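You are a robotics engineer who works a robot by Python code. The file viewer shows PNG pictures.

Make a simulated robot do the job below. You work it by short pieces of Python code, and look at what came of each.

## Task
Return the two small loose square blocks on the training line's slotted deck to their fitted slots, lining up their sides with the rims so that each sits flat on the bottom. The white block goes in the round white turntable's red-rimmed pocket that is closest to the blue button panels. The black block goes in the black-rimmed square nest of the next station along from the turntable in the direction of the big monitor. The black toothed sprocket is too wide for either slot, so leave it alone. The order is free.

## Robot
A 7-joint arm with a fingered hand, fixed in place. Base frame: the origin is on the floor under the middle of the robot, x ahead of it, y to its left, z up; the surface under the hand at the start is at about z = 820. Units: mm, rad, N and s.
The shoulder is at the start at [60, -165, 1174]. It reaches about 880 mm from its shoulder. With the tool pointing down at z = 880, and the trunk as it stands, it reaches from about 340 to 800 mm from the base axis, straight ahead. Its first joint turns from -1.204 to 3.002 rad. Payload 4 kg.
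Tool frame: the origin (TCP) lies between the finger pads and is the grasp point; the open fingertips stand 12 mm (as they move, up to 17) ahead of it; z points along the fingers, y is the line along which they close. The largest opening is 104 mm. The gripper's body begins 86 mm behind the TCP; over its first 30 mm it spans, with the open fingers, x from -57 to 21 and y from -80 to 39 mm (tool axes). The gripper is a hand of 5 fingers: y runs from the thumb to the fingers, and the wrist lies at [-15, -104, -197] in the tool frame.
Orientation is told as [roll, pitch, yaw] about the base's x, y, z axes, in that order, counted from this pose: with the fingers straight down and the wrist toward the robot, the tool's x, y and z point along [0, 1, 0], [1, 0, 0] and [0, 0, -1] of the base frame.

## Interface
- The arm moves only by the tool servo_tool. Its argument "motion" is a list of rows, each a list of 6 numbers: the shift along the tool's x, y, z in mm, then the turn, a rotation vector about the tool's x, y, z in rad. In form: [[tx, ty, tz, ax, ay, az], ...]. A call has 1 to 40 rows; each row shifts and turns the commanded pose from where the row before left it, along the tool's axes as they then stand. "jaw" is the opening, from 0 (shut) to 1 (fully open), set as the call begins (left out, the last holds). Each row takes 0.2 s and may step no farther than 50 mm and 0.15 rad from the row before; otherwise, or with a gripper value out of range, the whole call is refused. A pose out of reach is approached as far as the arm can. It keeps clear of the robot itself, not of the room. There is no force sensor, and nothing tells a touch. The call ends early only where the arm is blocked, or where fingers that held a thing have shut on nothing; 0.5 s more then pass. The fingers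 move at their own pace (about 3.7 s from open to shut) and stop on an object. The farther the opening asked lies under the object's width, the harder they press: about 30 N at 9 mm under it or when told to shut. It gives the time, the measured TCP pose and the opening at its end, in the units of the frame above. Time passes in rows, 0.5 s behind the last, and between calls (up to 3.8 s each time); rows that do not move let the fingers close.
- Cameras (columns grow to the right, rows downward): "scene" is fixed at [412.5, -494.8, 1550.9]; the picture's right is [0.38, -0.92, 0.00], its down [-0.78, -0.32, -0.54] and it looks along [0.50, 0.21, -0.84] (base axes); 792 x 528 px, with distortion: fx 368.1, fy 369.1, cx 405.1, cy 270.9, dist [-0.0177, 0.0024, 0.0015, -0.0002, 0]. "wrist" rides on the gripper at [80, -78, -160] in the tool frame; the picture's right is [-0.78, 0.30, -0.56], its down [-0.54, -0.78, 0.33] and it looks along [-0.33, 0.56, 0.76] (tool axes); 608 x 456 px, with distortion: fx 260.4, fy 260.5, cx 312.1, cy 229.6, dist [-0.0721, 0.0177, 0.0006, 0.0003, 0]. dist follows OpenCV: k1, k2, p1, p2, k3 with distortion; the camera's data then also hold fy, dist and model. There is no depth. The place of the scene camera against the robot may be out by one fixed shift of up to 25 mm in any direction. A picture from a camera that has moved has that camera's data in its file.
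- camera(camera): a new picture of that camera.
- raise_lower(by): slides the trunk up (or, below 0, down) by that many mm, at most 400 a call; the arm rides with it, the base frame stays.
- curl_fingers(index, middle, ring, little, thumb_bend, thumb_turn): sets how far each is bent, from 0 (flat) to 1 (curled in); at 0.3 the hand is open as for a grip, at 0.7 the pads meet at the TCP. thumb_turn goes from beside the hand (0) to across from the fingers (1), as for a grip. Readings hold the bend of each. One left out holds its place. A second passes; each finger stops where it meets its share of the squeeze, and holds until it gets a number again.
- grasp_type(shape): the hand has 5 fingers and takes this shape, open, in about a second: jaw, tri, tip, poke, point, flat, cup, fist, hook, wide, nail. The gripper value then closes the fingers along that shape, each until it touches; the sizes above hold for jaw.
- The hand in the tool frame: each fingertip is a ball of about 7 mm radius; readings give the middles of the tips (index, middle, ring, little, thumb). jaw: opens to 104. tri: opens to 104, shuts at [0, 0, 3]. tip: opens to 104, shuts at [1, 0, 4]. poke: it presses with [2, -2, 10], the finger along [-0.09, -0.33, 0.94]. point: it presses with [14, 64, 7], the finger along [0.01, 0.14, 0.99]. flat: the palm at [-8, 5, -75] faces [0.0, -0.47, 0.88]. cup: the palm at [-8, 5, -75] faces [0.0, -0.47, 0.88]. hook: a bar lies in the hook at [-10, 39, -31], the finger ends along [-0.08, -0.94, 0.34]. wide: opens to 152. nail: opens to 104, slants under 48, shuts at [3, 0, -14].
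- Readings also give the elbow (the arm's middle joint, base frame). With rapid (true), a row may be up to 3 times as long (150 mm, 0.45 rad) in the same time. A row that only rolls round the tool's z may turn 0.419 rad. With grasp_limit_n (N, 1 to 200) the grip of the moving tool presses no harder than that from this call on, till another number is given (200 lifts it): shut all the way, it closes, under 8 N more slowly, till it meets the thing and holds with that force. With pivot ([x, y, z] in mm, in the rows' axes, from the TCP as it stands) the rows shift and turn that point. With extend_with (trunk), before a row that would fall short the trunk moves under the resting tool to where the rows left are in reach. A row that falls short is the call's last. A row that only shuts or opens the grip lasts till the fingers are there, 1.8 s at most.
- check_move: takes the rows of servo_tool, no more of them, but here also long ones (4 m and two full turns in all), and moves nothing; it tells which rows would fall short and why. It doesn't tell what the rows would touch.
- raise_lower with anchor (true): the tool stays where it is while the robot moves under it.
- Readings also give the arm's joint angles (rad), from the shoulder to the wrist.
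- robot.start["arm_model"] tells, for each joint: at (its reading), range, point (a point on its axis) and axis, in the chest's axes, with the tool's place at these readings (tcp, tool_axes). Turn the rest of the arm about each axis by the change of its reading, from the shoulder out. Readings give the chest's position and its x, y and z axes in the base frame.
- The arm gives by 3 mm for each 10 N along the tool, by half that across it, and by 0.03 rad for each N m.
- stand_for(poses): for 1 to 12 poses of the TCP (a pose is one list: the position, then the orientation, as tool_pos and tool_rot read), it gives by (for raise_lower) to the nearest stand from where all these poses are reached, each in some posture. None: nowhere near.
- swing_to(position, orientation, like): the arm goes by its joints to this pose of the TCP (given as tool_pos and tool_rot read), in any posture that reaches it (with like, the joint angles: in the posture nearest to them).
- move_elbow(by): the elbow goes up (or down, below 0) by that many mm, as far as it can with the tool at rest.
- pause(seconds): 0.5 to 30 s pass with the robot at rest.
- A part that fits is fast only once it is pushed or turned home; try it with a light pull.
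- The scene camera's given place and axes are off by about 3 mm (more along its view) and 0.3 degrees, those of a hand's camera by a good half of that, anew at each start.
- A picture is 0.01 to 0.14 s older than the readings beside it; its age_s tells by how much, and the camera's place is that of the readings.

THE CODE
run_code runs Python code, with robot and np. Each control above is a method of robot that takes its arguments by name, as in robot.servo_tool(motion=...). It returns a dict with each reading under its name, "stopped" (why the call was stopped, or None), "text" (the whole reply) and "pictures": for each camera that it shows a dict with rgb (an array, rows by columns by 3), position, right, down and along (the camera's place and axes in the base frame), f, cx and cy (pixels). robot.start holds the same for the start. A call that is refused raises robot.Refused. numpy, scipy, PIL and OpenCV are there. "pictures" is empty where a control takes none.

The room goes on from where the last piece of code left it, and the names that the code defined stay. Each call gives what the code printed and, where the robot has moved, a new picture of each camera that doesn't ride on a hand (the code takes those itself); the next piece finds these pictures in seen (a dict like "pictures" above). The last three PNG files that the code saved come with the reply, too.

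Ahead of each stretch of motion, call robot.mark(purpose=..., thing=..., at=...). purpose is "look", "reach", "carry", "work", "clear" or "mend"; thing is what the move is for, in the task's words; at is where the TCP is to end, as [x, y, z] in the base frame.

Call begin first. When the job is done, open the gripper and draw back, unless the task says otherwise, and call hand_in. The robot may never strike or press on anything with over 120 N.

Request:
begin()

```text
The code runs in /workdir/runs/start0.
time_s: 0.0
tool_pos: [519.8, -49.7, 1121.2]
tool_rot: [0.002, 0.002, -0.001]
opening: 103.5
shape: jaw
bend: [0.3, 0.3, 0.3, 0.3, 0.3, 0.97]
fingertips: [[5.8, 57.8, 3.2], [-11.2, 58.9, 3.5], [-28.8, 59.1, -0.3], [-43.0, 57.0, -18.7], [0.9, -58.3, 1.6]]
joint angles: [1.934, 0.684, -1.536, 1.984, -1.831, 1.527, -1.841]
elbow: [321.6, -364.6, 1273.5]
trunk travel left (down, up): [-669.0, 241.0]
chest position: [2.8, -3.7, 1175.0]
chest axes: [[1.0, 0.0004, -0.0026], [-0.0004, 1.0, 0.0022], [0.0026, -0.0022, 1.0]]
at 0 s; pictures: scene
```

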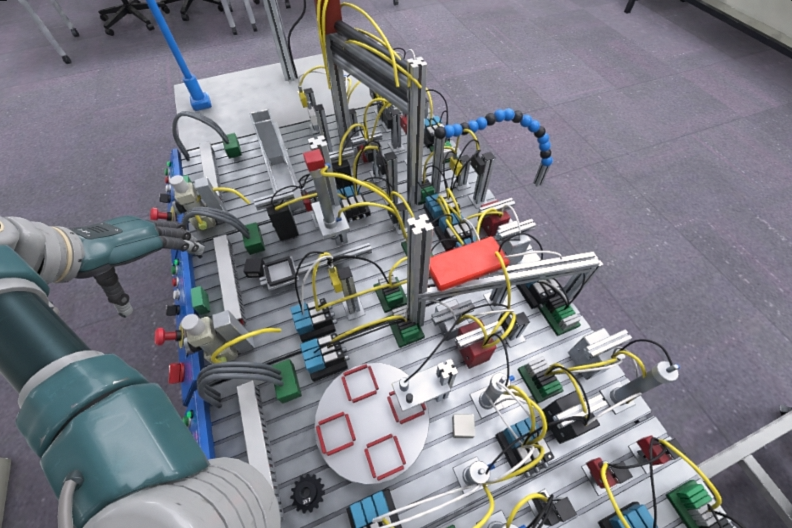

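```python
from PIL import Image
import cv2, json
print(robot.start.keys())
print(robot.start['arm_model'])
s=robot.camera(camera='scene'); w=robot.camera(camera='wrist')
S0=s['pictures']['scene']; W0=w['pictures']['wrist']
print({k:v for k,v in S0.items() if k!='rgb'}); print({k:v for k,v in W0.items() if k!='rgb'})
def crop(p,box,sc,name):
    im=Image.fromarray(p['rgb'] if isinstance(p,dict) else p).crop(box)
    im=im.resize((int(im.width*sc),int(im.height*sc)),Image.BICUBIC); im.save(name)
crop(S0,(0,0,792,528),2,'s_full.png')
crop(S0,(200,200,520,528),4,'s_crop.png')
crop(W0,(0,0,608,456),2,'w_full.png')
```

```text
dict_keys(['stopped', 'text', 'time_s', 'tool_pos', 'tool_rot', 'opening', 'shape', 'bend', 'fingertips', 'joint angles', 'elbow', 'trunk travel left (down, up)', 'chest position', 'chest axes', 'pictures', 'arm_model'])
{'at': [1.93348, 0.68417, -1.53572, 1.98392, -1.8312, 1.52734, -1.8408], 'range': [[-1.15192, 2.96706], [-0.40143, 2.56563], [-2.56563, 2.56563], [0.03491, 2.51327], [-2.86234, 2.86234], [-2.00713, 2.00713], [-3.00197, 3.00197]], 'point': [[57.0, -92.4, 0.3], [57.0, -162.4, 0.4], [130.8, -226.8, 28.8], [314.6, -361.6, 100.1], [356.9, -268.3, 119.9], [408.8, -58.7, 146.8], [442.0, -58.8, 103.0]], 'axis': [[0.0, -1.0, 0.0022], [0.3572, -0.0021, -0.934], [0.7238, -0.6315, 0.2782], [-0.3777, -0.0251, 0.9256], [0.2383, 0.9633, 0.1234], [-0.7674, 0.2646, -0.5841], [0.6051, -0.0025, -0.7961]], 'slides': [False, False, False, False, False, False, False], 'tcp': [514.0, -44.3, -50.1], 'tool_axes': [[-0.0003, 1.0, -0.0034], [1.0, 0.0003, 0.0041], [0.0041, -0.0034, -1.0]]}
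{'position': array([ 412.5, -494.8, 1550.9]), 'right': array([ 0.3846, -0.9231,  0.    ]), 'down': array([-0.7778, -0.3241, -0.5386]), 'along': array([ 0.4972,  0.2072, -0.8426]), 'f': 368.1, 'cx': 405.1, 'cy': 270.9, 'fy': 369.1, 'dist': array([-0.0177,  0.0024,  0.0015, -0.0002,  0.    ]), 'model': 'radial', 'age_s': 0.083}
{'position': array([ 442.3,   32.4, 1280.4]), 'right': array([ 0.2961, -0.7766,  0.556 ]), 'down': array([-0.7766, -0.5347, -0.3332]), 'along': array([ 0.556 , -0.333 , -0.7615]), 'f': 260.4, 'cx': 312.1, 'cy': 229.6, 'fy': 260.5, 'dist': array([-0.0721,  0.0177,  0.0006,  0.0003,  0.    ]), 'model': 'radial', 'age_s': 0.021}
at 0 s; pictures: s_full.png, s_crop.png, w_full.png
```

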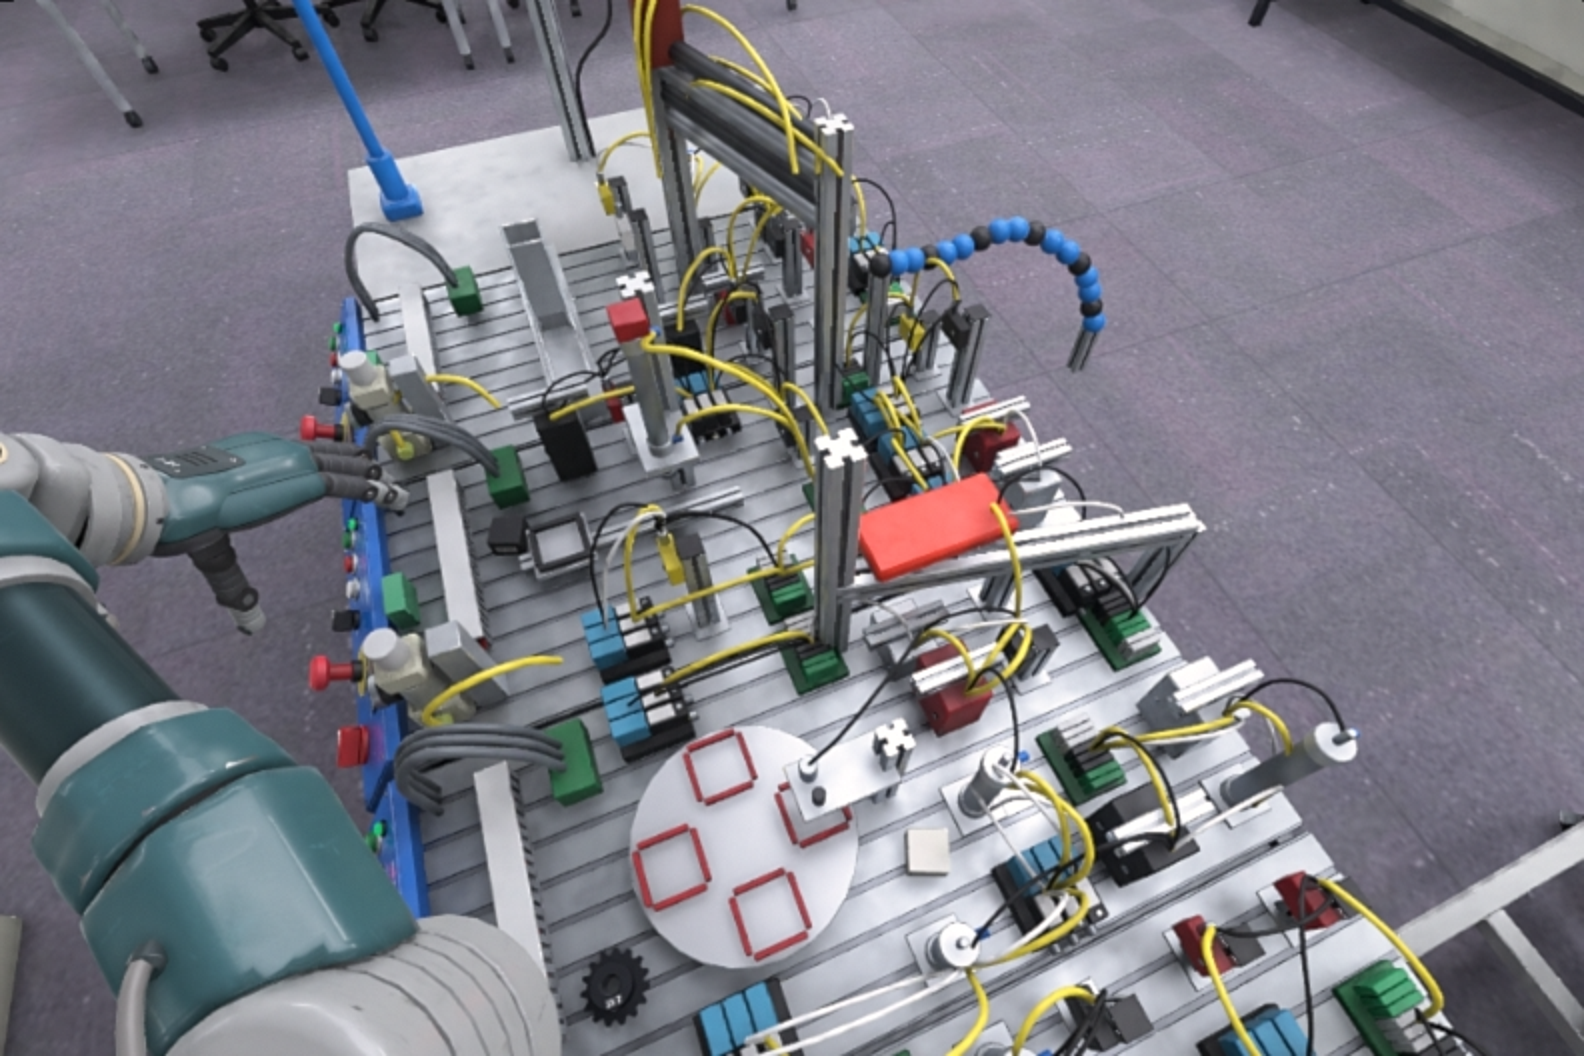

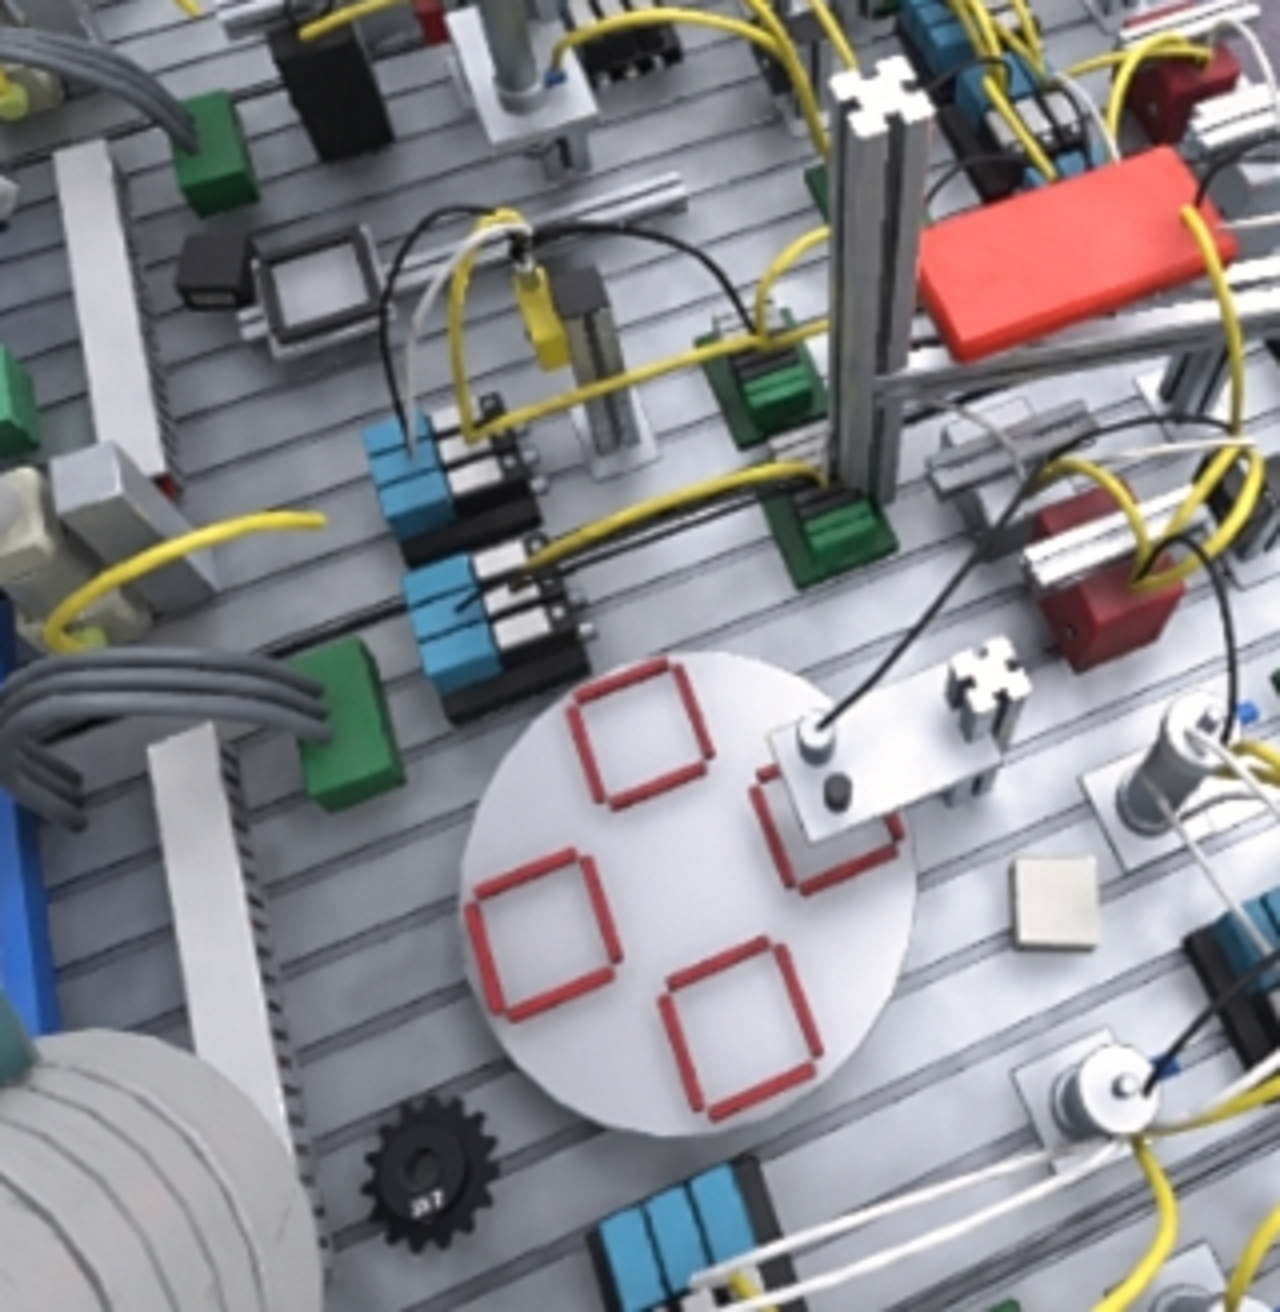

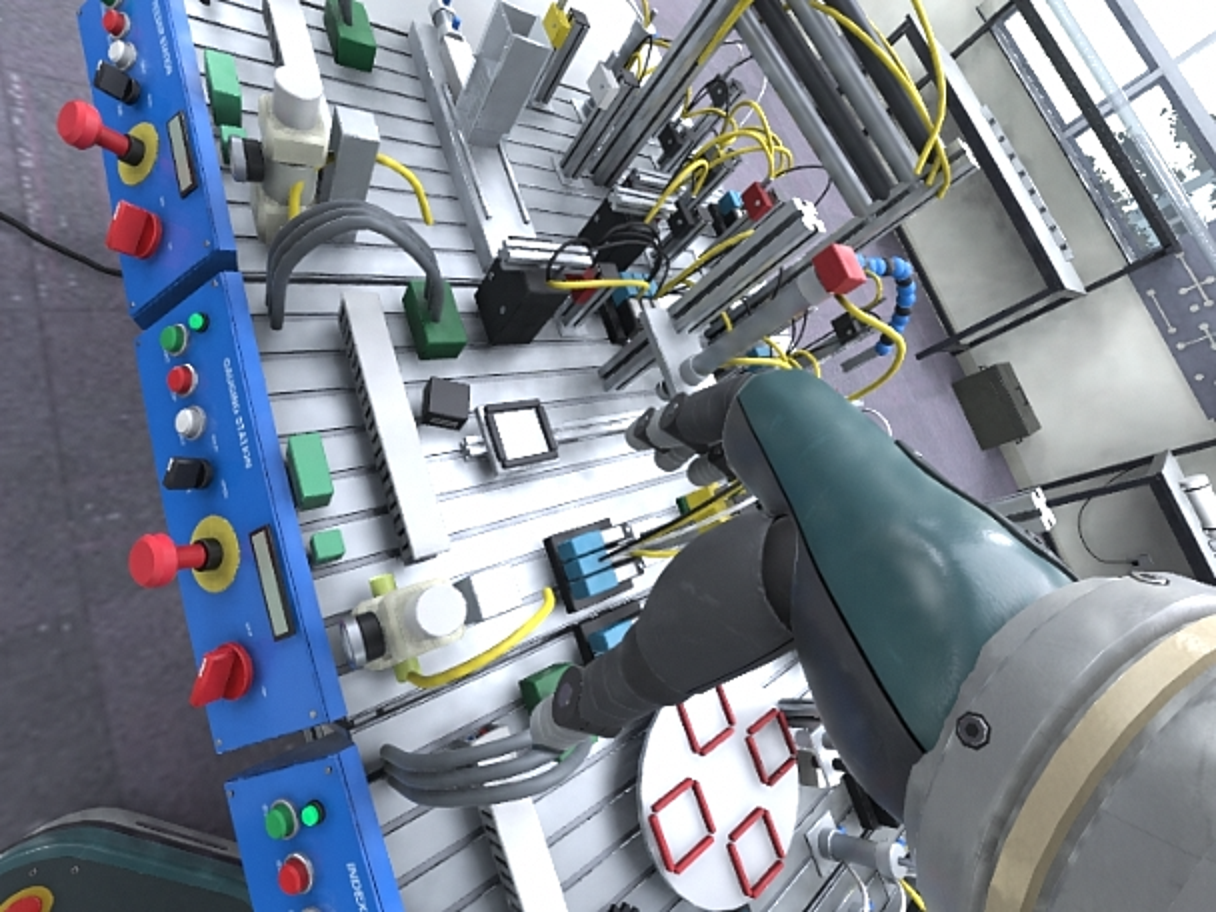

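```python
from PIL import ImageDraw
from scipy.spatial.transform import Rotation as Rot
from scipy.optimize import least_squares
np.set_printoptions(precision=2,suppress=True,linewidth=160)
def Kmat(p): return np.array([[p['f'],0,p['cx']],[0,p['fy'],p['cy']],[0,0,1.]])
def Rc(p): return np.array([p['right'],p['down'],p['along']])
def ray(p,uv):
    n=cv2.undistortPointsIter(np.array([[uv]],float),Kmat(p),np.array(p['dist'],float),None,None,(3,100,1e-10))[0,0] if hasattr(cv2,'undistortPointsIter') else cv2.undistortPoints(np.array([[uv]],float),Kmat(p),np.array(p['dist'],float))[0,0]
    d=Rc(p).T@np.array([n[0],n[1],1]); return d/np.linalg.norm(d)
def onz(p,uv,z):
    d=ray(p,uv); o=np.array(p['position']); return o+d*(z-o[2])/d[2]
def proj(p,X):
    X=np.atleast_2d(np.array(X,float)); c=(X-p['position'])@Rc(p).T
    x=c[:,0]/c[:,2]; y=c[:,1]/c[:,2]; k1,k2,p1,p2,k3=p['dist']; r2=x*x+y*y
    f=1+k1*r2+k2*r2**2+k3*r2**3
    xd=x*f+2*p1*x*y+p2*(r2+2*x*x); yd=y*f+p1*(r2+2*y*y)+2*p2*x*y
    return np.stack([p['f']*xd+p['cx'],p['fy']*yd+p['cy']],1)
def tri(obs):
    A=np.zeros((3,3)); b=np.zeros(3)
    for p,uv in obs:
        d=ray(p,uv); M=np.eye(3)-np.outer(d,d); A+=M; b+=M@p['position']
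    X=np.linalg.solve(A,b)
    return X,[np.linalg.norm(np.cross(X-p['position'],ray(p,uv))) for p,uv in obs]
def zoom(p,box,sc,name=None,grid=10,pts=None,polys=None):
    im=Image.fromarray(p['rgb']).crop(box)
    im=im.resize((im.width*sc,im.height*sc),Image.BICUBIC); d=ImageDraw.Draw(im)
    T=lambda u,v:((u+.5-box[0])*sc,(v+.5-box[1])*sc)
    if grid:
        for u in range((box[0]//grid+1)*grid,box[2],grid):
            x,_=T(u,0); d.line([(x,0),(x,8)],fill=(255,0,255)); d.text((x-8,9),str(u),fill=(255,0,255))
            for v in range((box[1]//grid+1)*grid,box[3],grid):
                x,y=T(u,v); d.ellipse([x-1,y-1,x+1,y+1],fill=(255,0,255))
        for v in range((box[1]//grid+1)*grid,box[3],grid):
            _,y=T(0,v); d.line([(0,y),(8,y)],fill=(255,0,255)); d.text((10,y-5),str(v),fill=(255,0,255))
    if pts is not None:
        for u,v in pts:
            x,y=T(u,v); d.ellipse([x-3,y-3,x+3,y+3],outline=(0,255,0))
    if polys is not None:
        for P in polys:
            q=[T(u,v) for u,v in P]; d.line(q+[q[0]],fill=(0,255,0))
    if name: im.save(name)
    return im
zoom(S0,(235,240,315,300),16,'a.png'); zoom(W0,(205,180,290,245),15,'b.png'); zoom(W0,(310,330,420,456),9,'c.png')
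```

```text
at 0 s; pictures: a.png, b.png, c.png
```

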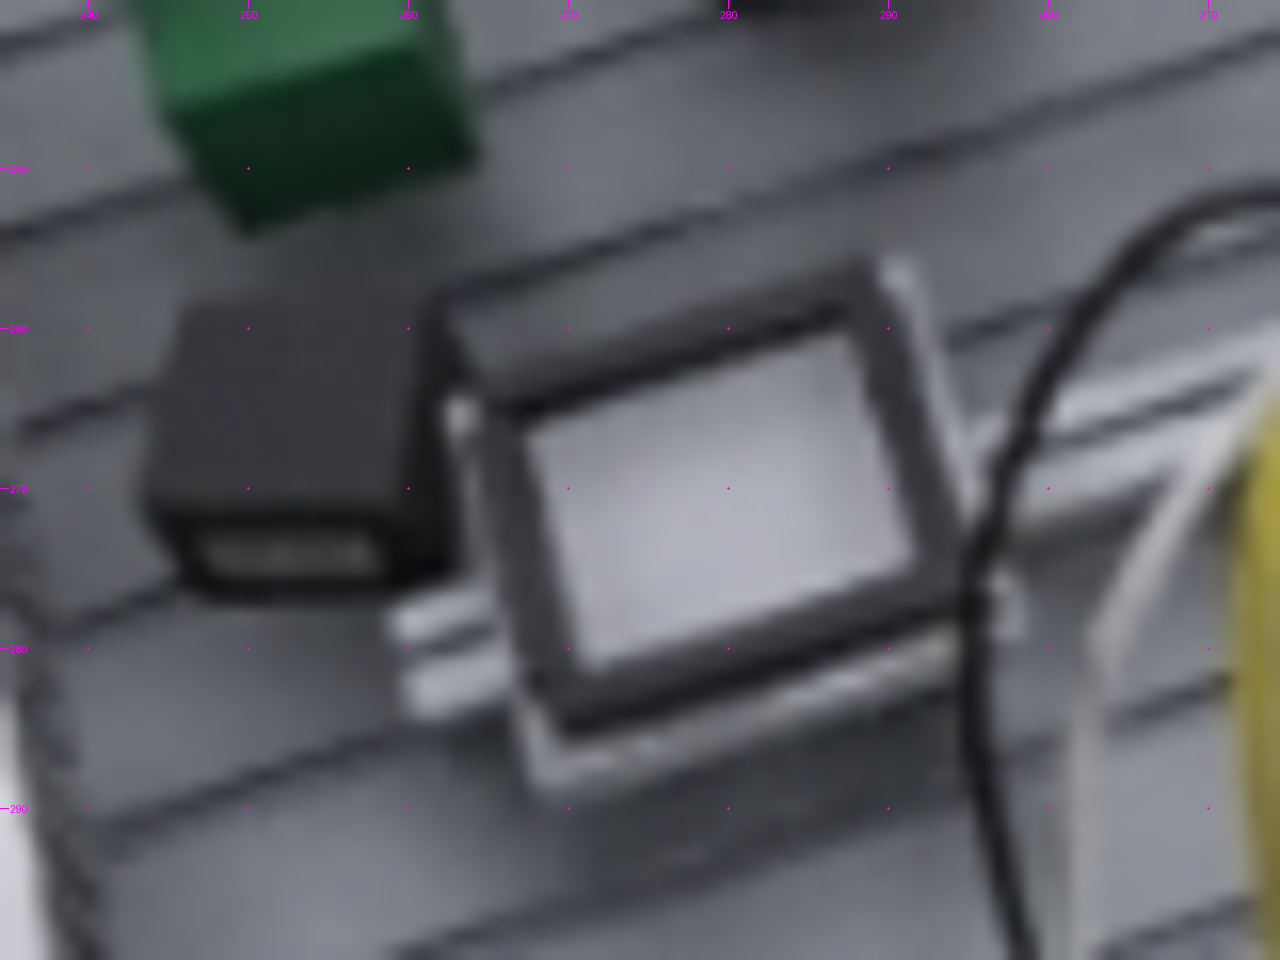

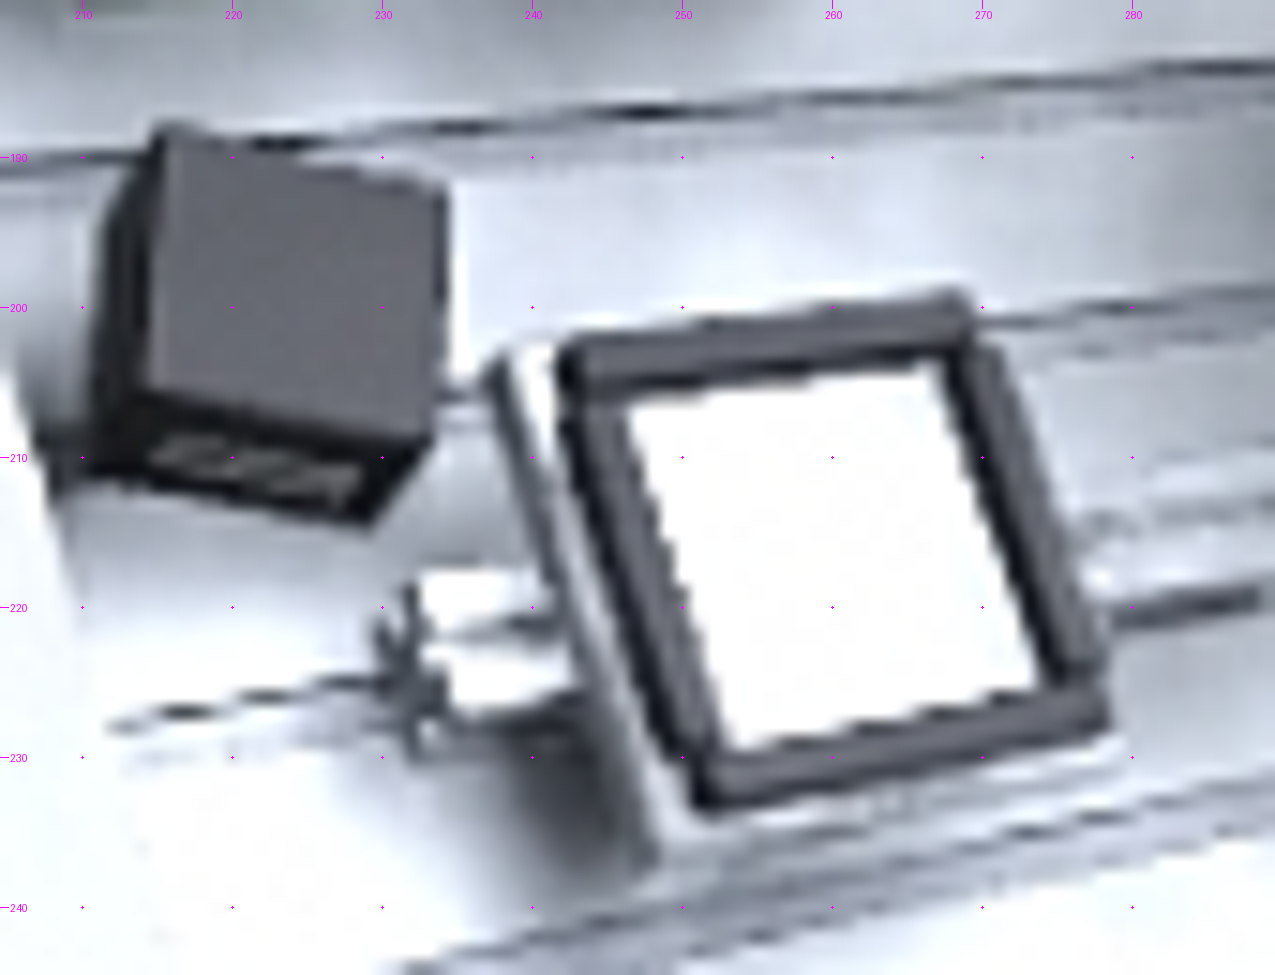

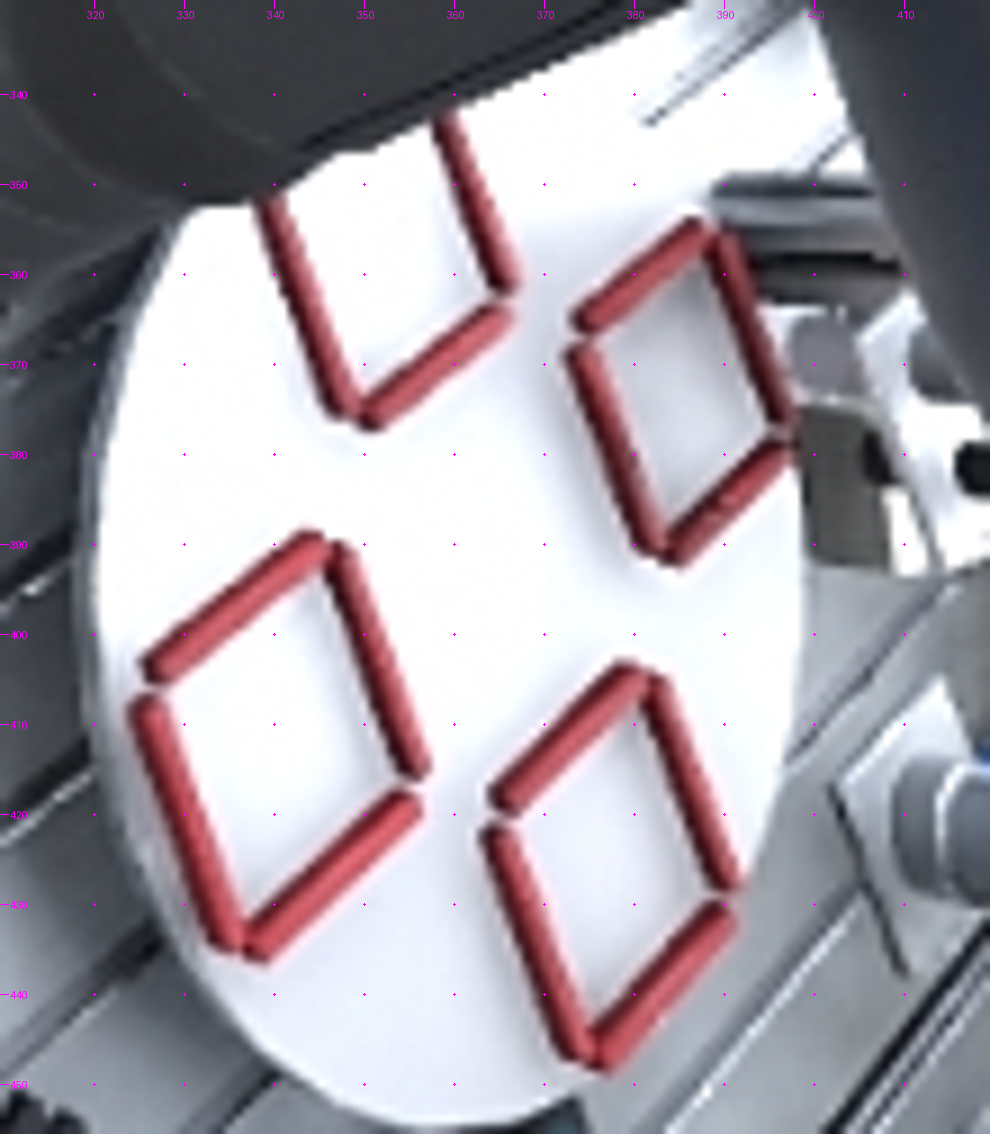

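```python
zoom(S0,(305,355,440,490),9,'a.png'); zoom(S0,(435,395,495,455),18,'b.png'); zoom(S0,(380,330,580,528),6,'c.png',grid=20)
```

```text
at 0 s; pictures: a.png, b.png, c.png
```

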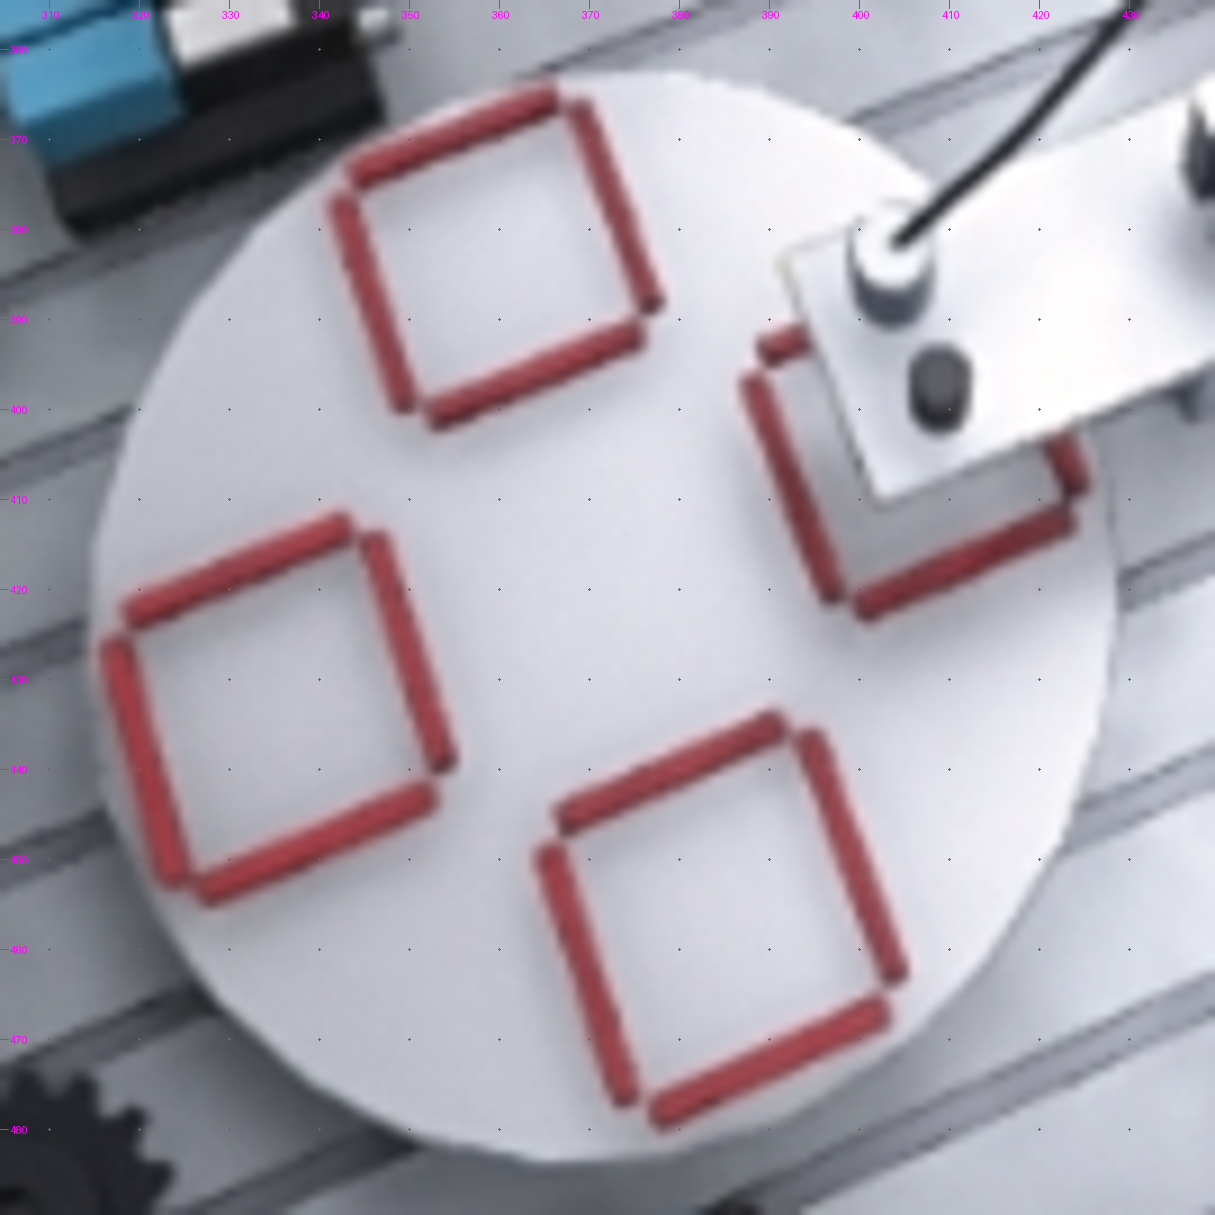

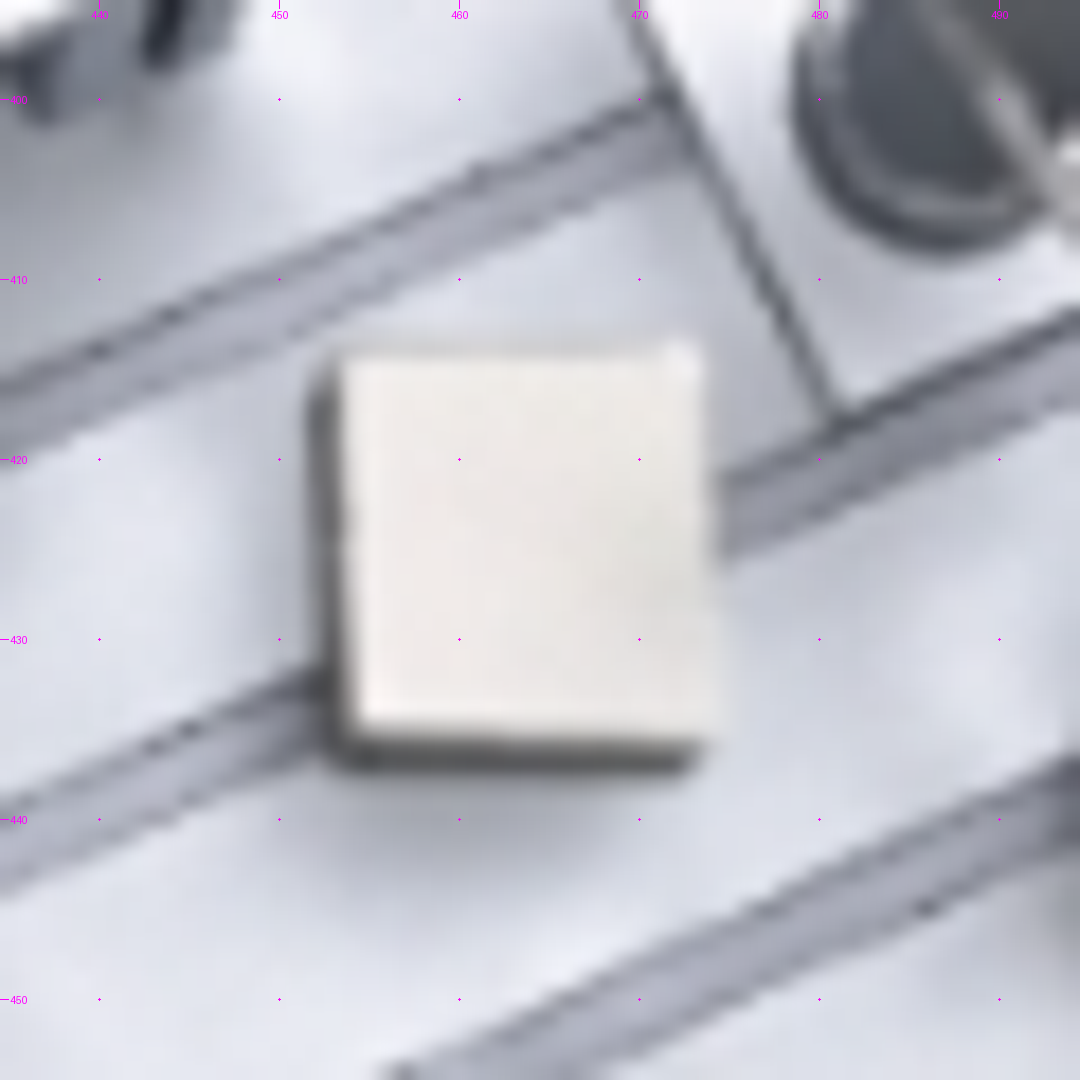

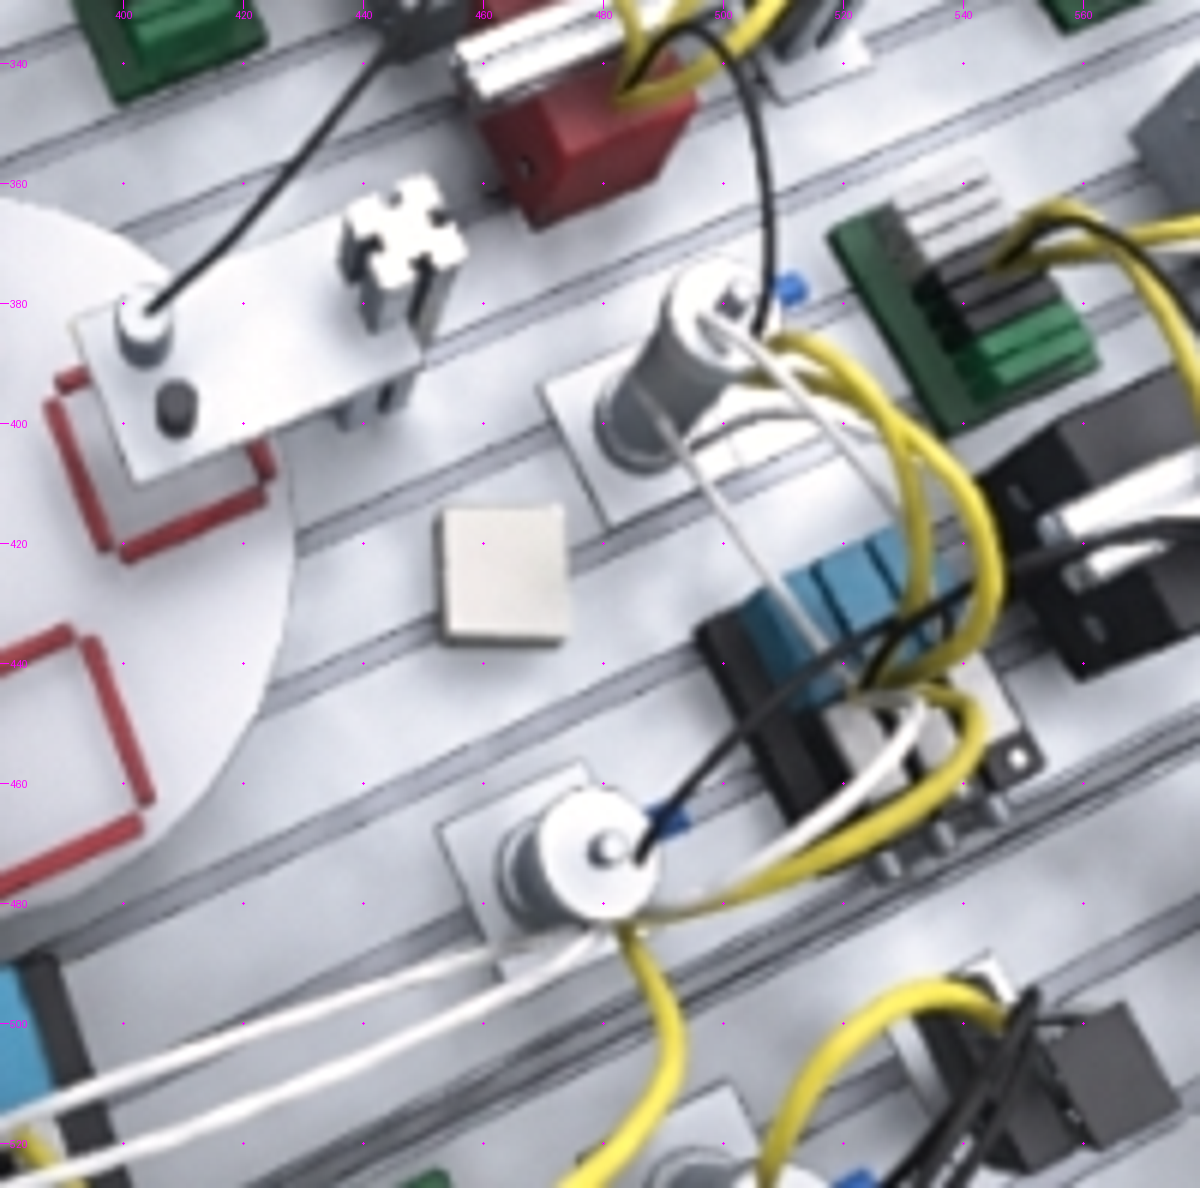

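```python
M={ # scene, wrist
'blk_tl':((246.0,258.2),(215.7,187.8)),
'blk_tr':((261.3,257.8),(234.3,192.0)),
'blk_br':((259.2,270.8),(233.3,208.7)),
'blk_bl':((243.4,271.2),(214.2,205.4)),
'nest_in_bl':((270.7,281.7),(253.0,230.0)),
'nest_in_br':((292.3,274.3),(275.0,225.0)),
'nest_out_tr':((289.0,255.3),(269.0,198.6)),
'plate_bl':((268.0,287.5),(249.3,236.6)),
'p1_tl':((318.7,424.5),(326.7,406.0)),
'p1_tr':((344.2,413.8),(345.8,390.0)),
'p1_br':((353.0,440.8),(356.3,416.4)),
'p1_bl':((325.8,452.5),(337.0,434.7)),
'p2_bl':((351.0,399.6),(349.7,375.3)),
'p2_br':((376.3,389.6),(366.2,362.6)),
'p3_tl':((388.8,395.4),(374.4,366.9)),
'p3_bl':((398.8,421.0),(383.7,391.0)),
'p3_br':((423.7,410.4),(397.4,377.6)),
'p4_tl':((366.6,447.7),(365.3,420.4)),
'p4_tr':((392.3,435.8),(381.3,404.4)),
'p4_br':((403.0,464.6),(391.0,429.0)),
'p4_bl':((376.0,477.2),(375.5,447.0)),
}
for k,(a,b) in M.items():
    X,e=tri([(S0,a),(W0,b)]); print(k,X,np.array(e))
print([onz(S0,uv,840) for uv in [(453.3,414),(473.5,413.6),(475,435.6),(454.3,435.2)]])
def pose(r):
    R=Rot.from_euler('xyz',r['tool_rot']).as_matrix()@np.array([[0,1,0],[1,0,0],[0,0,-1.]]).T
    return np.array(r['tool_pos'],float),R
P,R=pose(robot.start)
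tips=np.array(robot.start['fingertips'])@R.T+P
print(tips)
zoom(S0,(90,200,230,330),8,'a.png',pts=proj(S0,tips)); zoom(W0,(240,170,400,400),5,'b.png',pts=proj(W0,tips),grid=20)
```

```text
blk_tl [730.24  55.03 818.78] [0.03 0.03]
blk_tr [745.67  21.23 819.13] [0.35 0.35]
blk_br [712.85   5.24 817.41] [0.12 0.12]
blk_bl [696.58  38.66 817.93] [0.54 0.54]
nest_in_bl [690.52 -46.69 831.38] [1.76 1.76]
nest_in_br [726.94 -81.76 831.95] [1.15 1.15]
nest_out_tr [771.65 -44.9  832.11] [0.69 0.69]
plate_bl [676.51 -47.17 827.26] [2.03 2.03]
p1_tl [ 461.45 -304.52  849.44] [5.25 5.25]
p1_tr [ 496.38 -338.6   850.39] [4.03 4.03]
p1_br [ 461.55 -374.06  853.49] [4.62 4.62]
p1_bl [ 425.83 -338.83  852.45] [5.87 5.87]
p2_bl [ 523.09 -339.07  852.03] [4.09 4.09]
p2_br [ 558.05 -374.62  852.44] [3.47 3.47]
p3_tl [ 557.66 -400.32  851.48] [3.4 3.4]
p3_bl [ 522.08 -435.16  854.15] [4.52 4.52]
p3_br [ 557.19 -469.78  855.32] [3.13 3.13]
p4_tl [ 460.73 -400.39  851.55] [4.86 4.86]
p4_tr [ 496.07 -434.13  853.81] [3.78 3.78]
p4_br [ 461.15 -468.79  856.32] [4.32 4.32]
p4_bl [ 425.59 -434.41  855.02] [5.6 5.6]
[array([ 578.63, -521.65,  840.  ]), array([ 593.56, -555.8 ,  840.  ]), array([ 558.62, -569.3 ,  840.  ]), array([ 545.08, -534.88,  840.  ])]
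[[ 577.6   -43.95 1117.9 ]
 [ 578.68  -60.95 1117.56]
 [ 578.87  -78.56 1121.32]
 [ 576.79  -92.79 1139.7 ]
 [ 461.5   -48.74 1119.72]]
at 0 s; pictures: a.png, b.png
```

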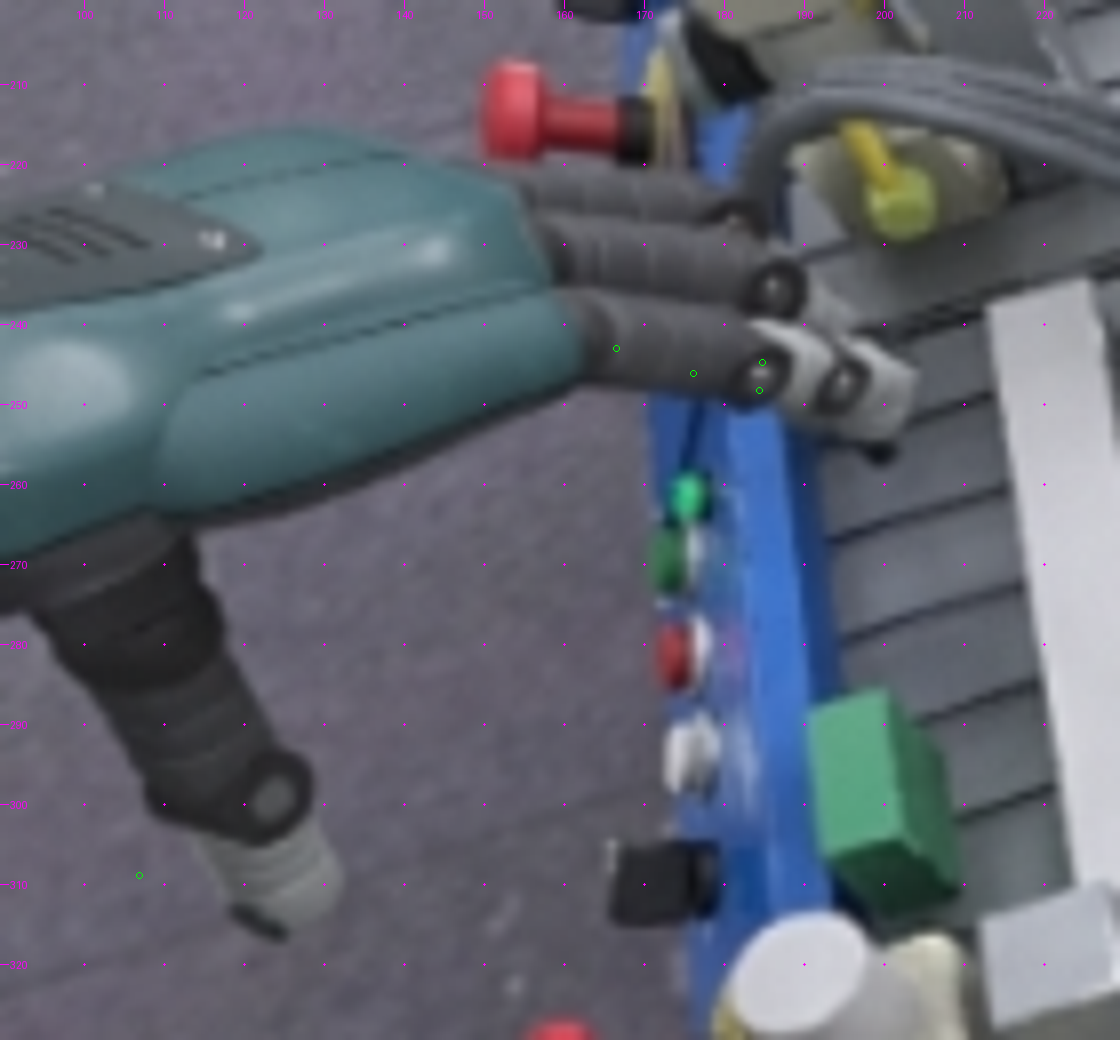

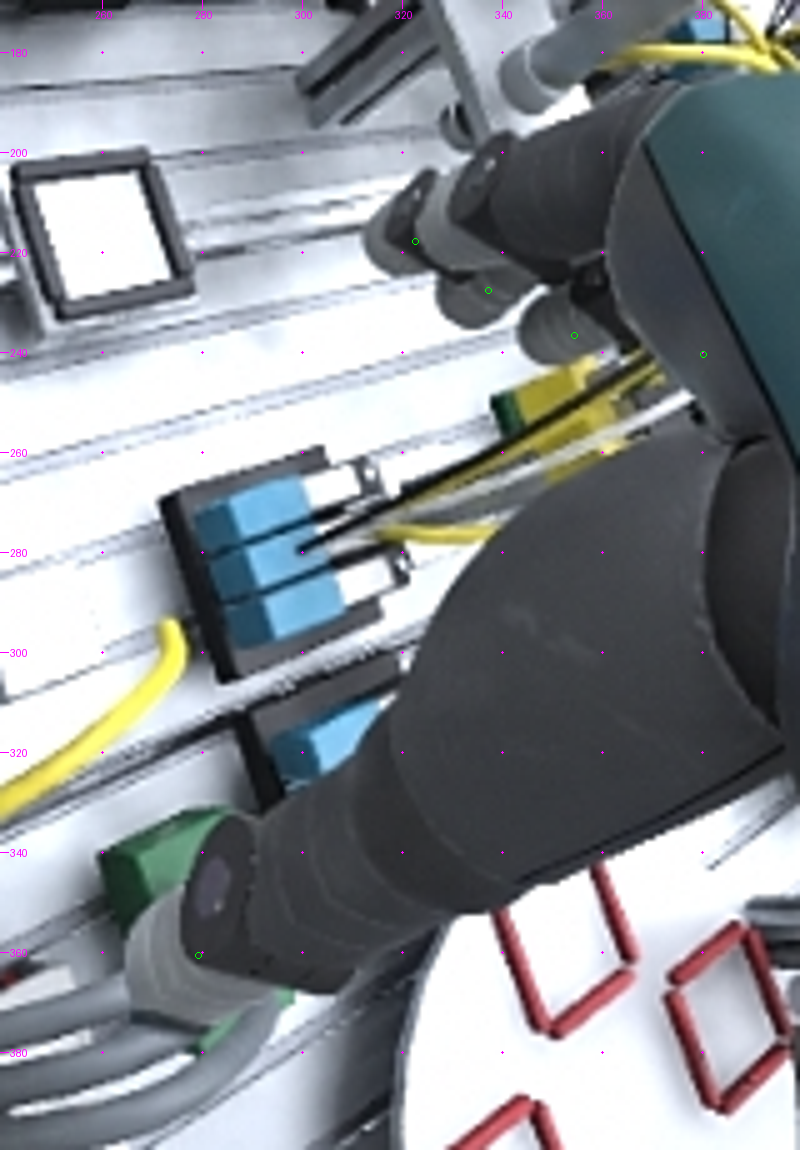

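```python
zoom(S0,(150,180,350,410),6,'a.png',grid=10); zoom(W0,(120,100,330,300),6,'b.png',grid=10); zoom(W0,(370,340,480,456),10,'c.png',grid=10)
```

```text
at 0 s; pictures: a.png, b.png, c.png
```

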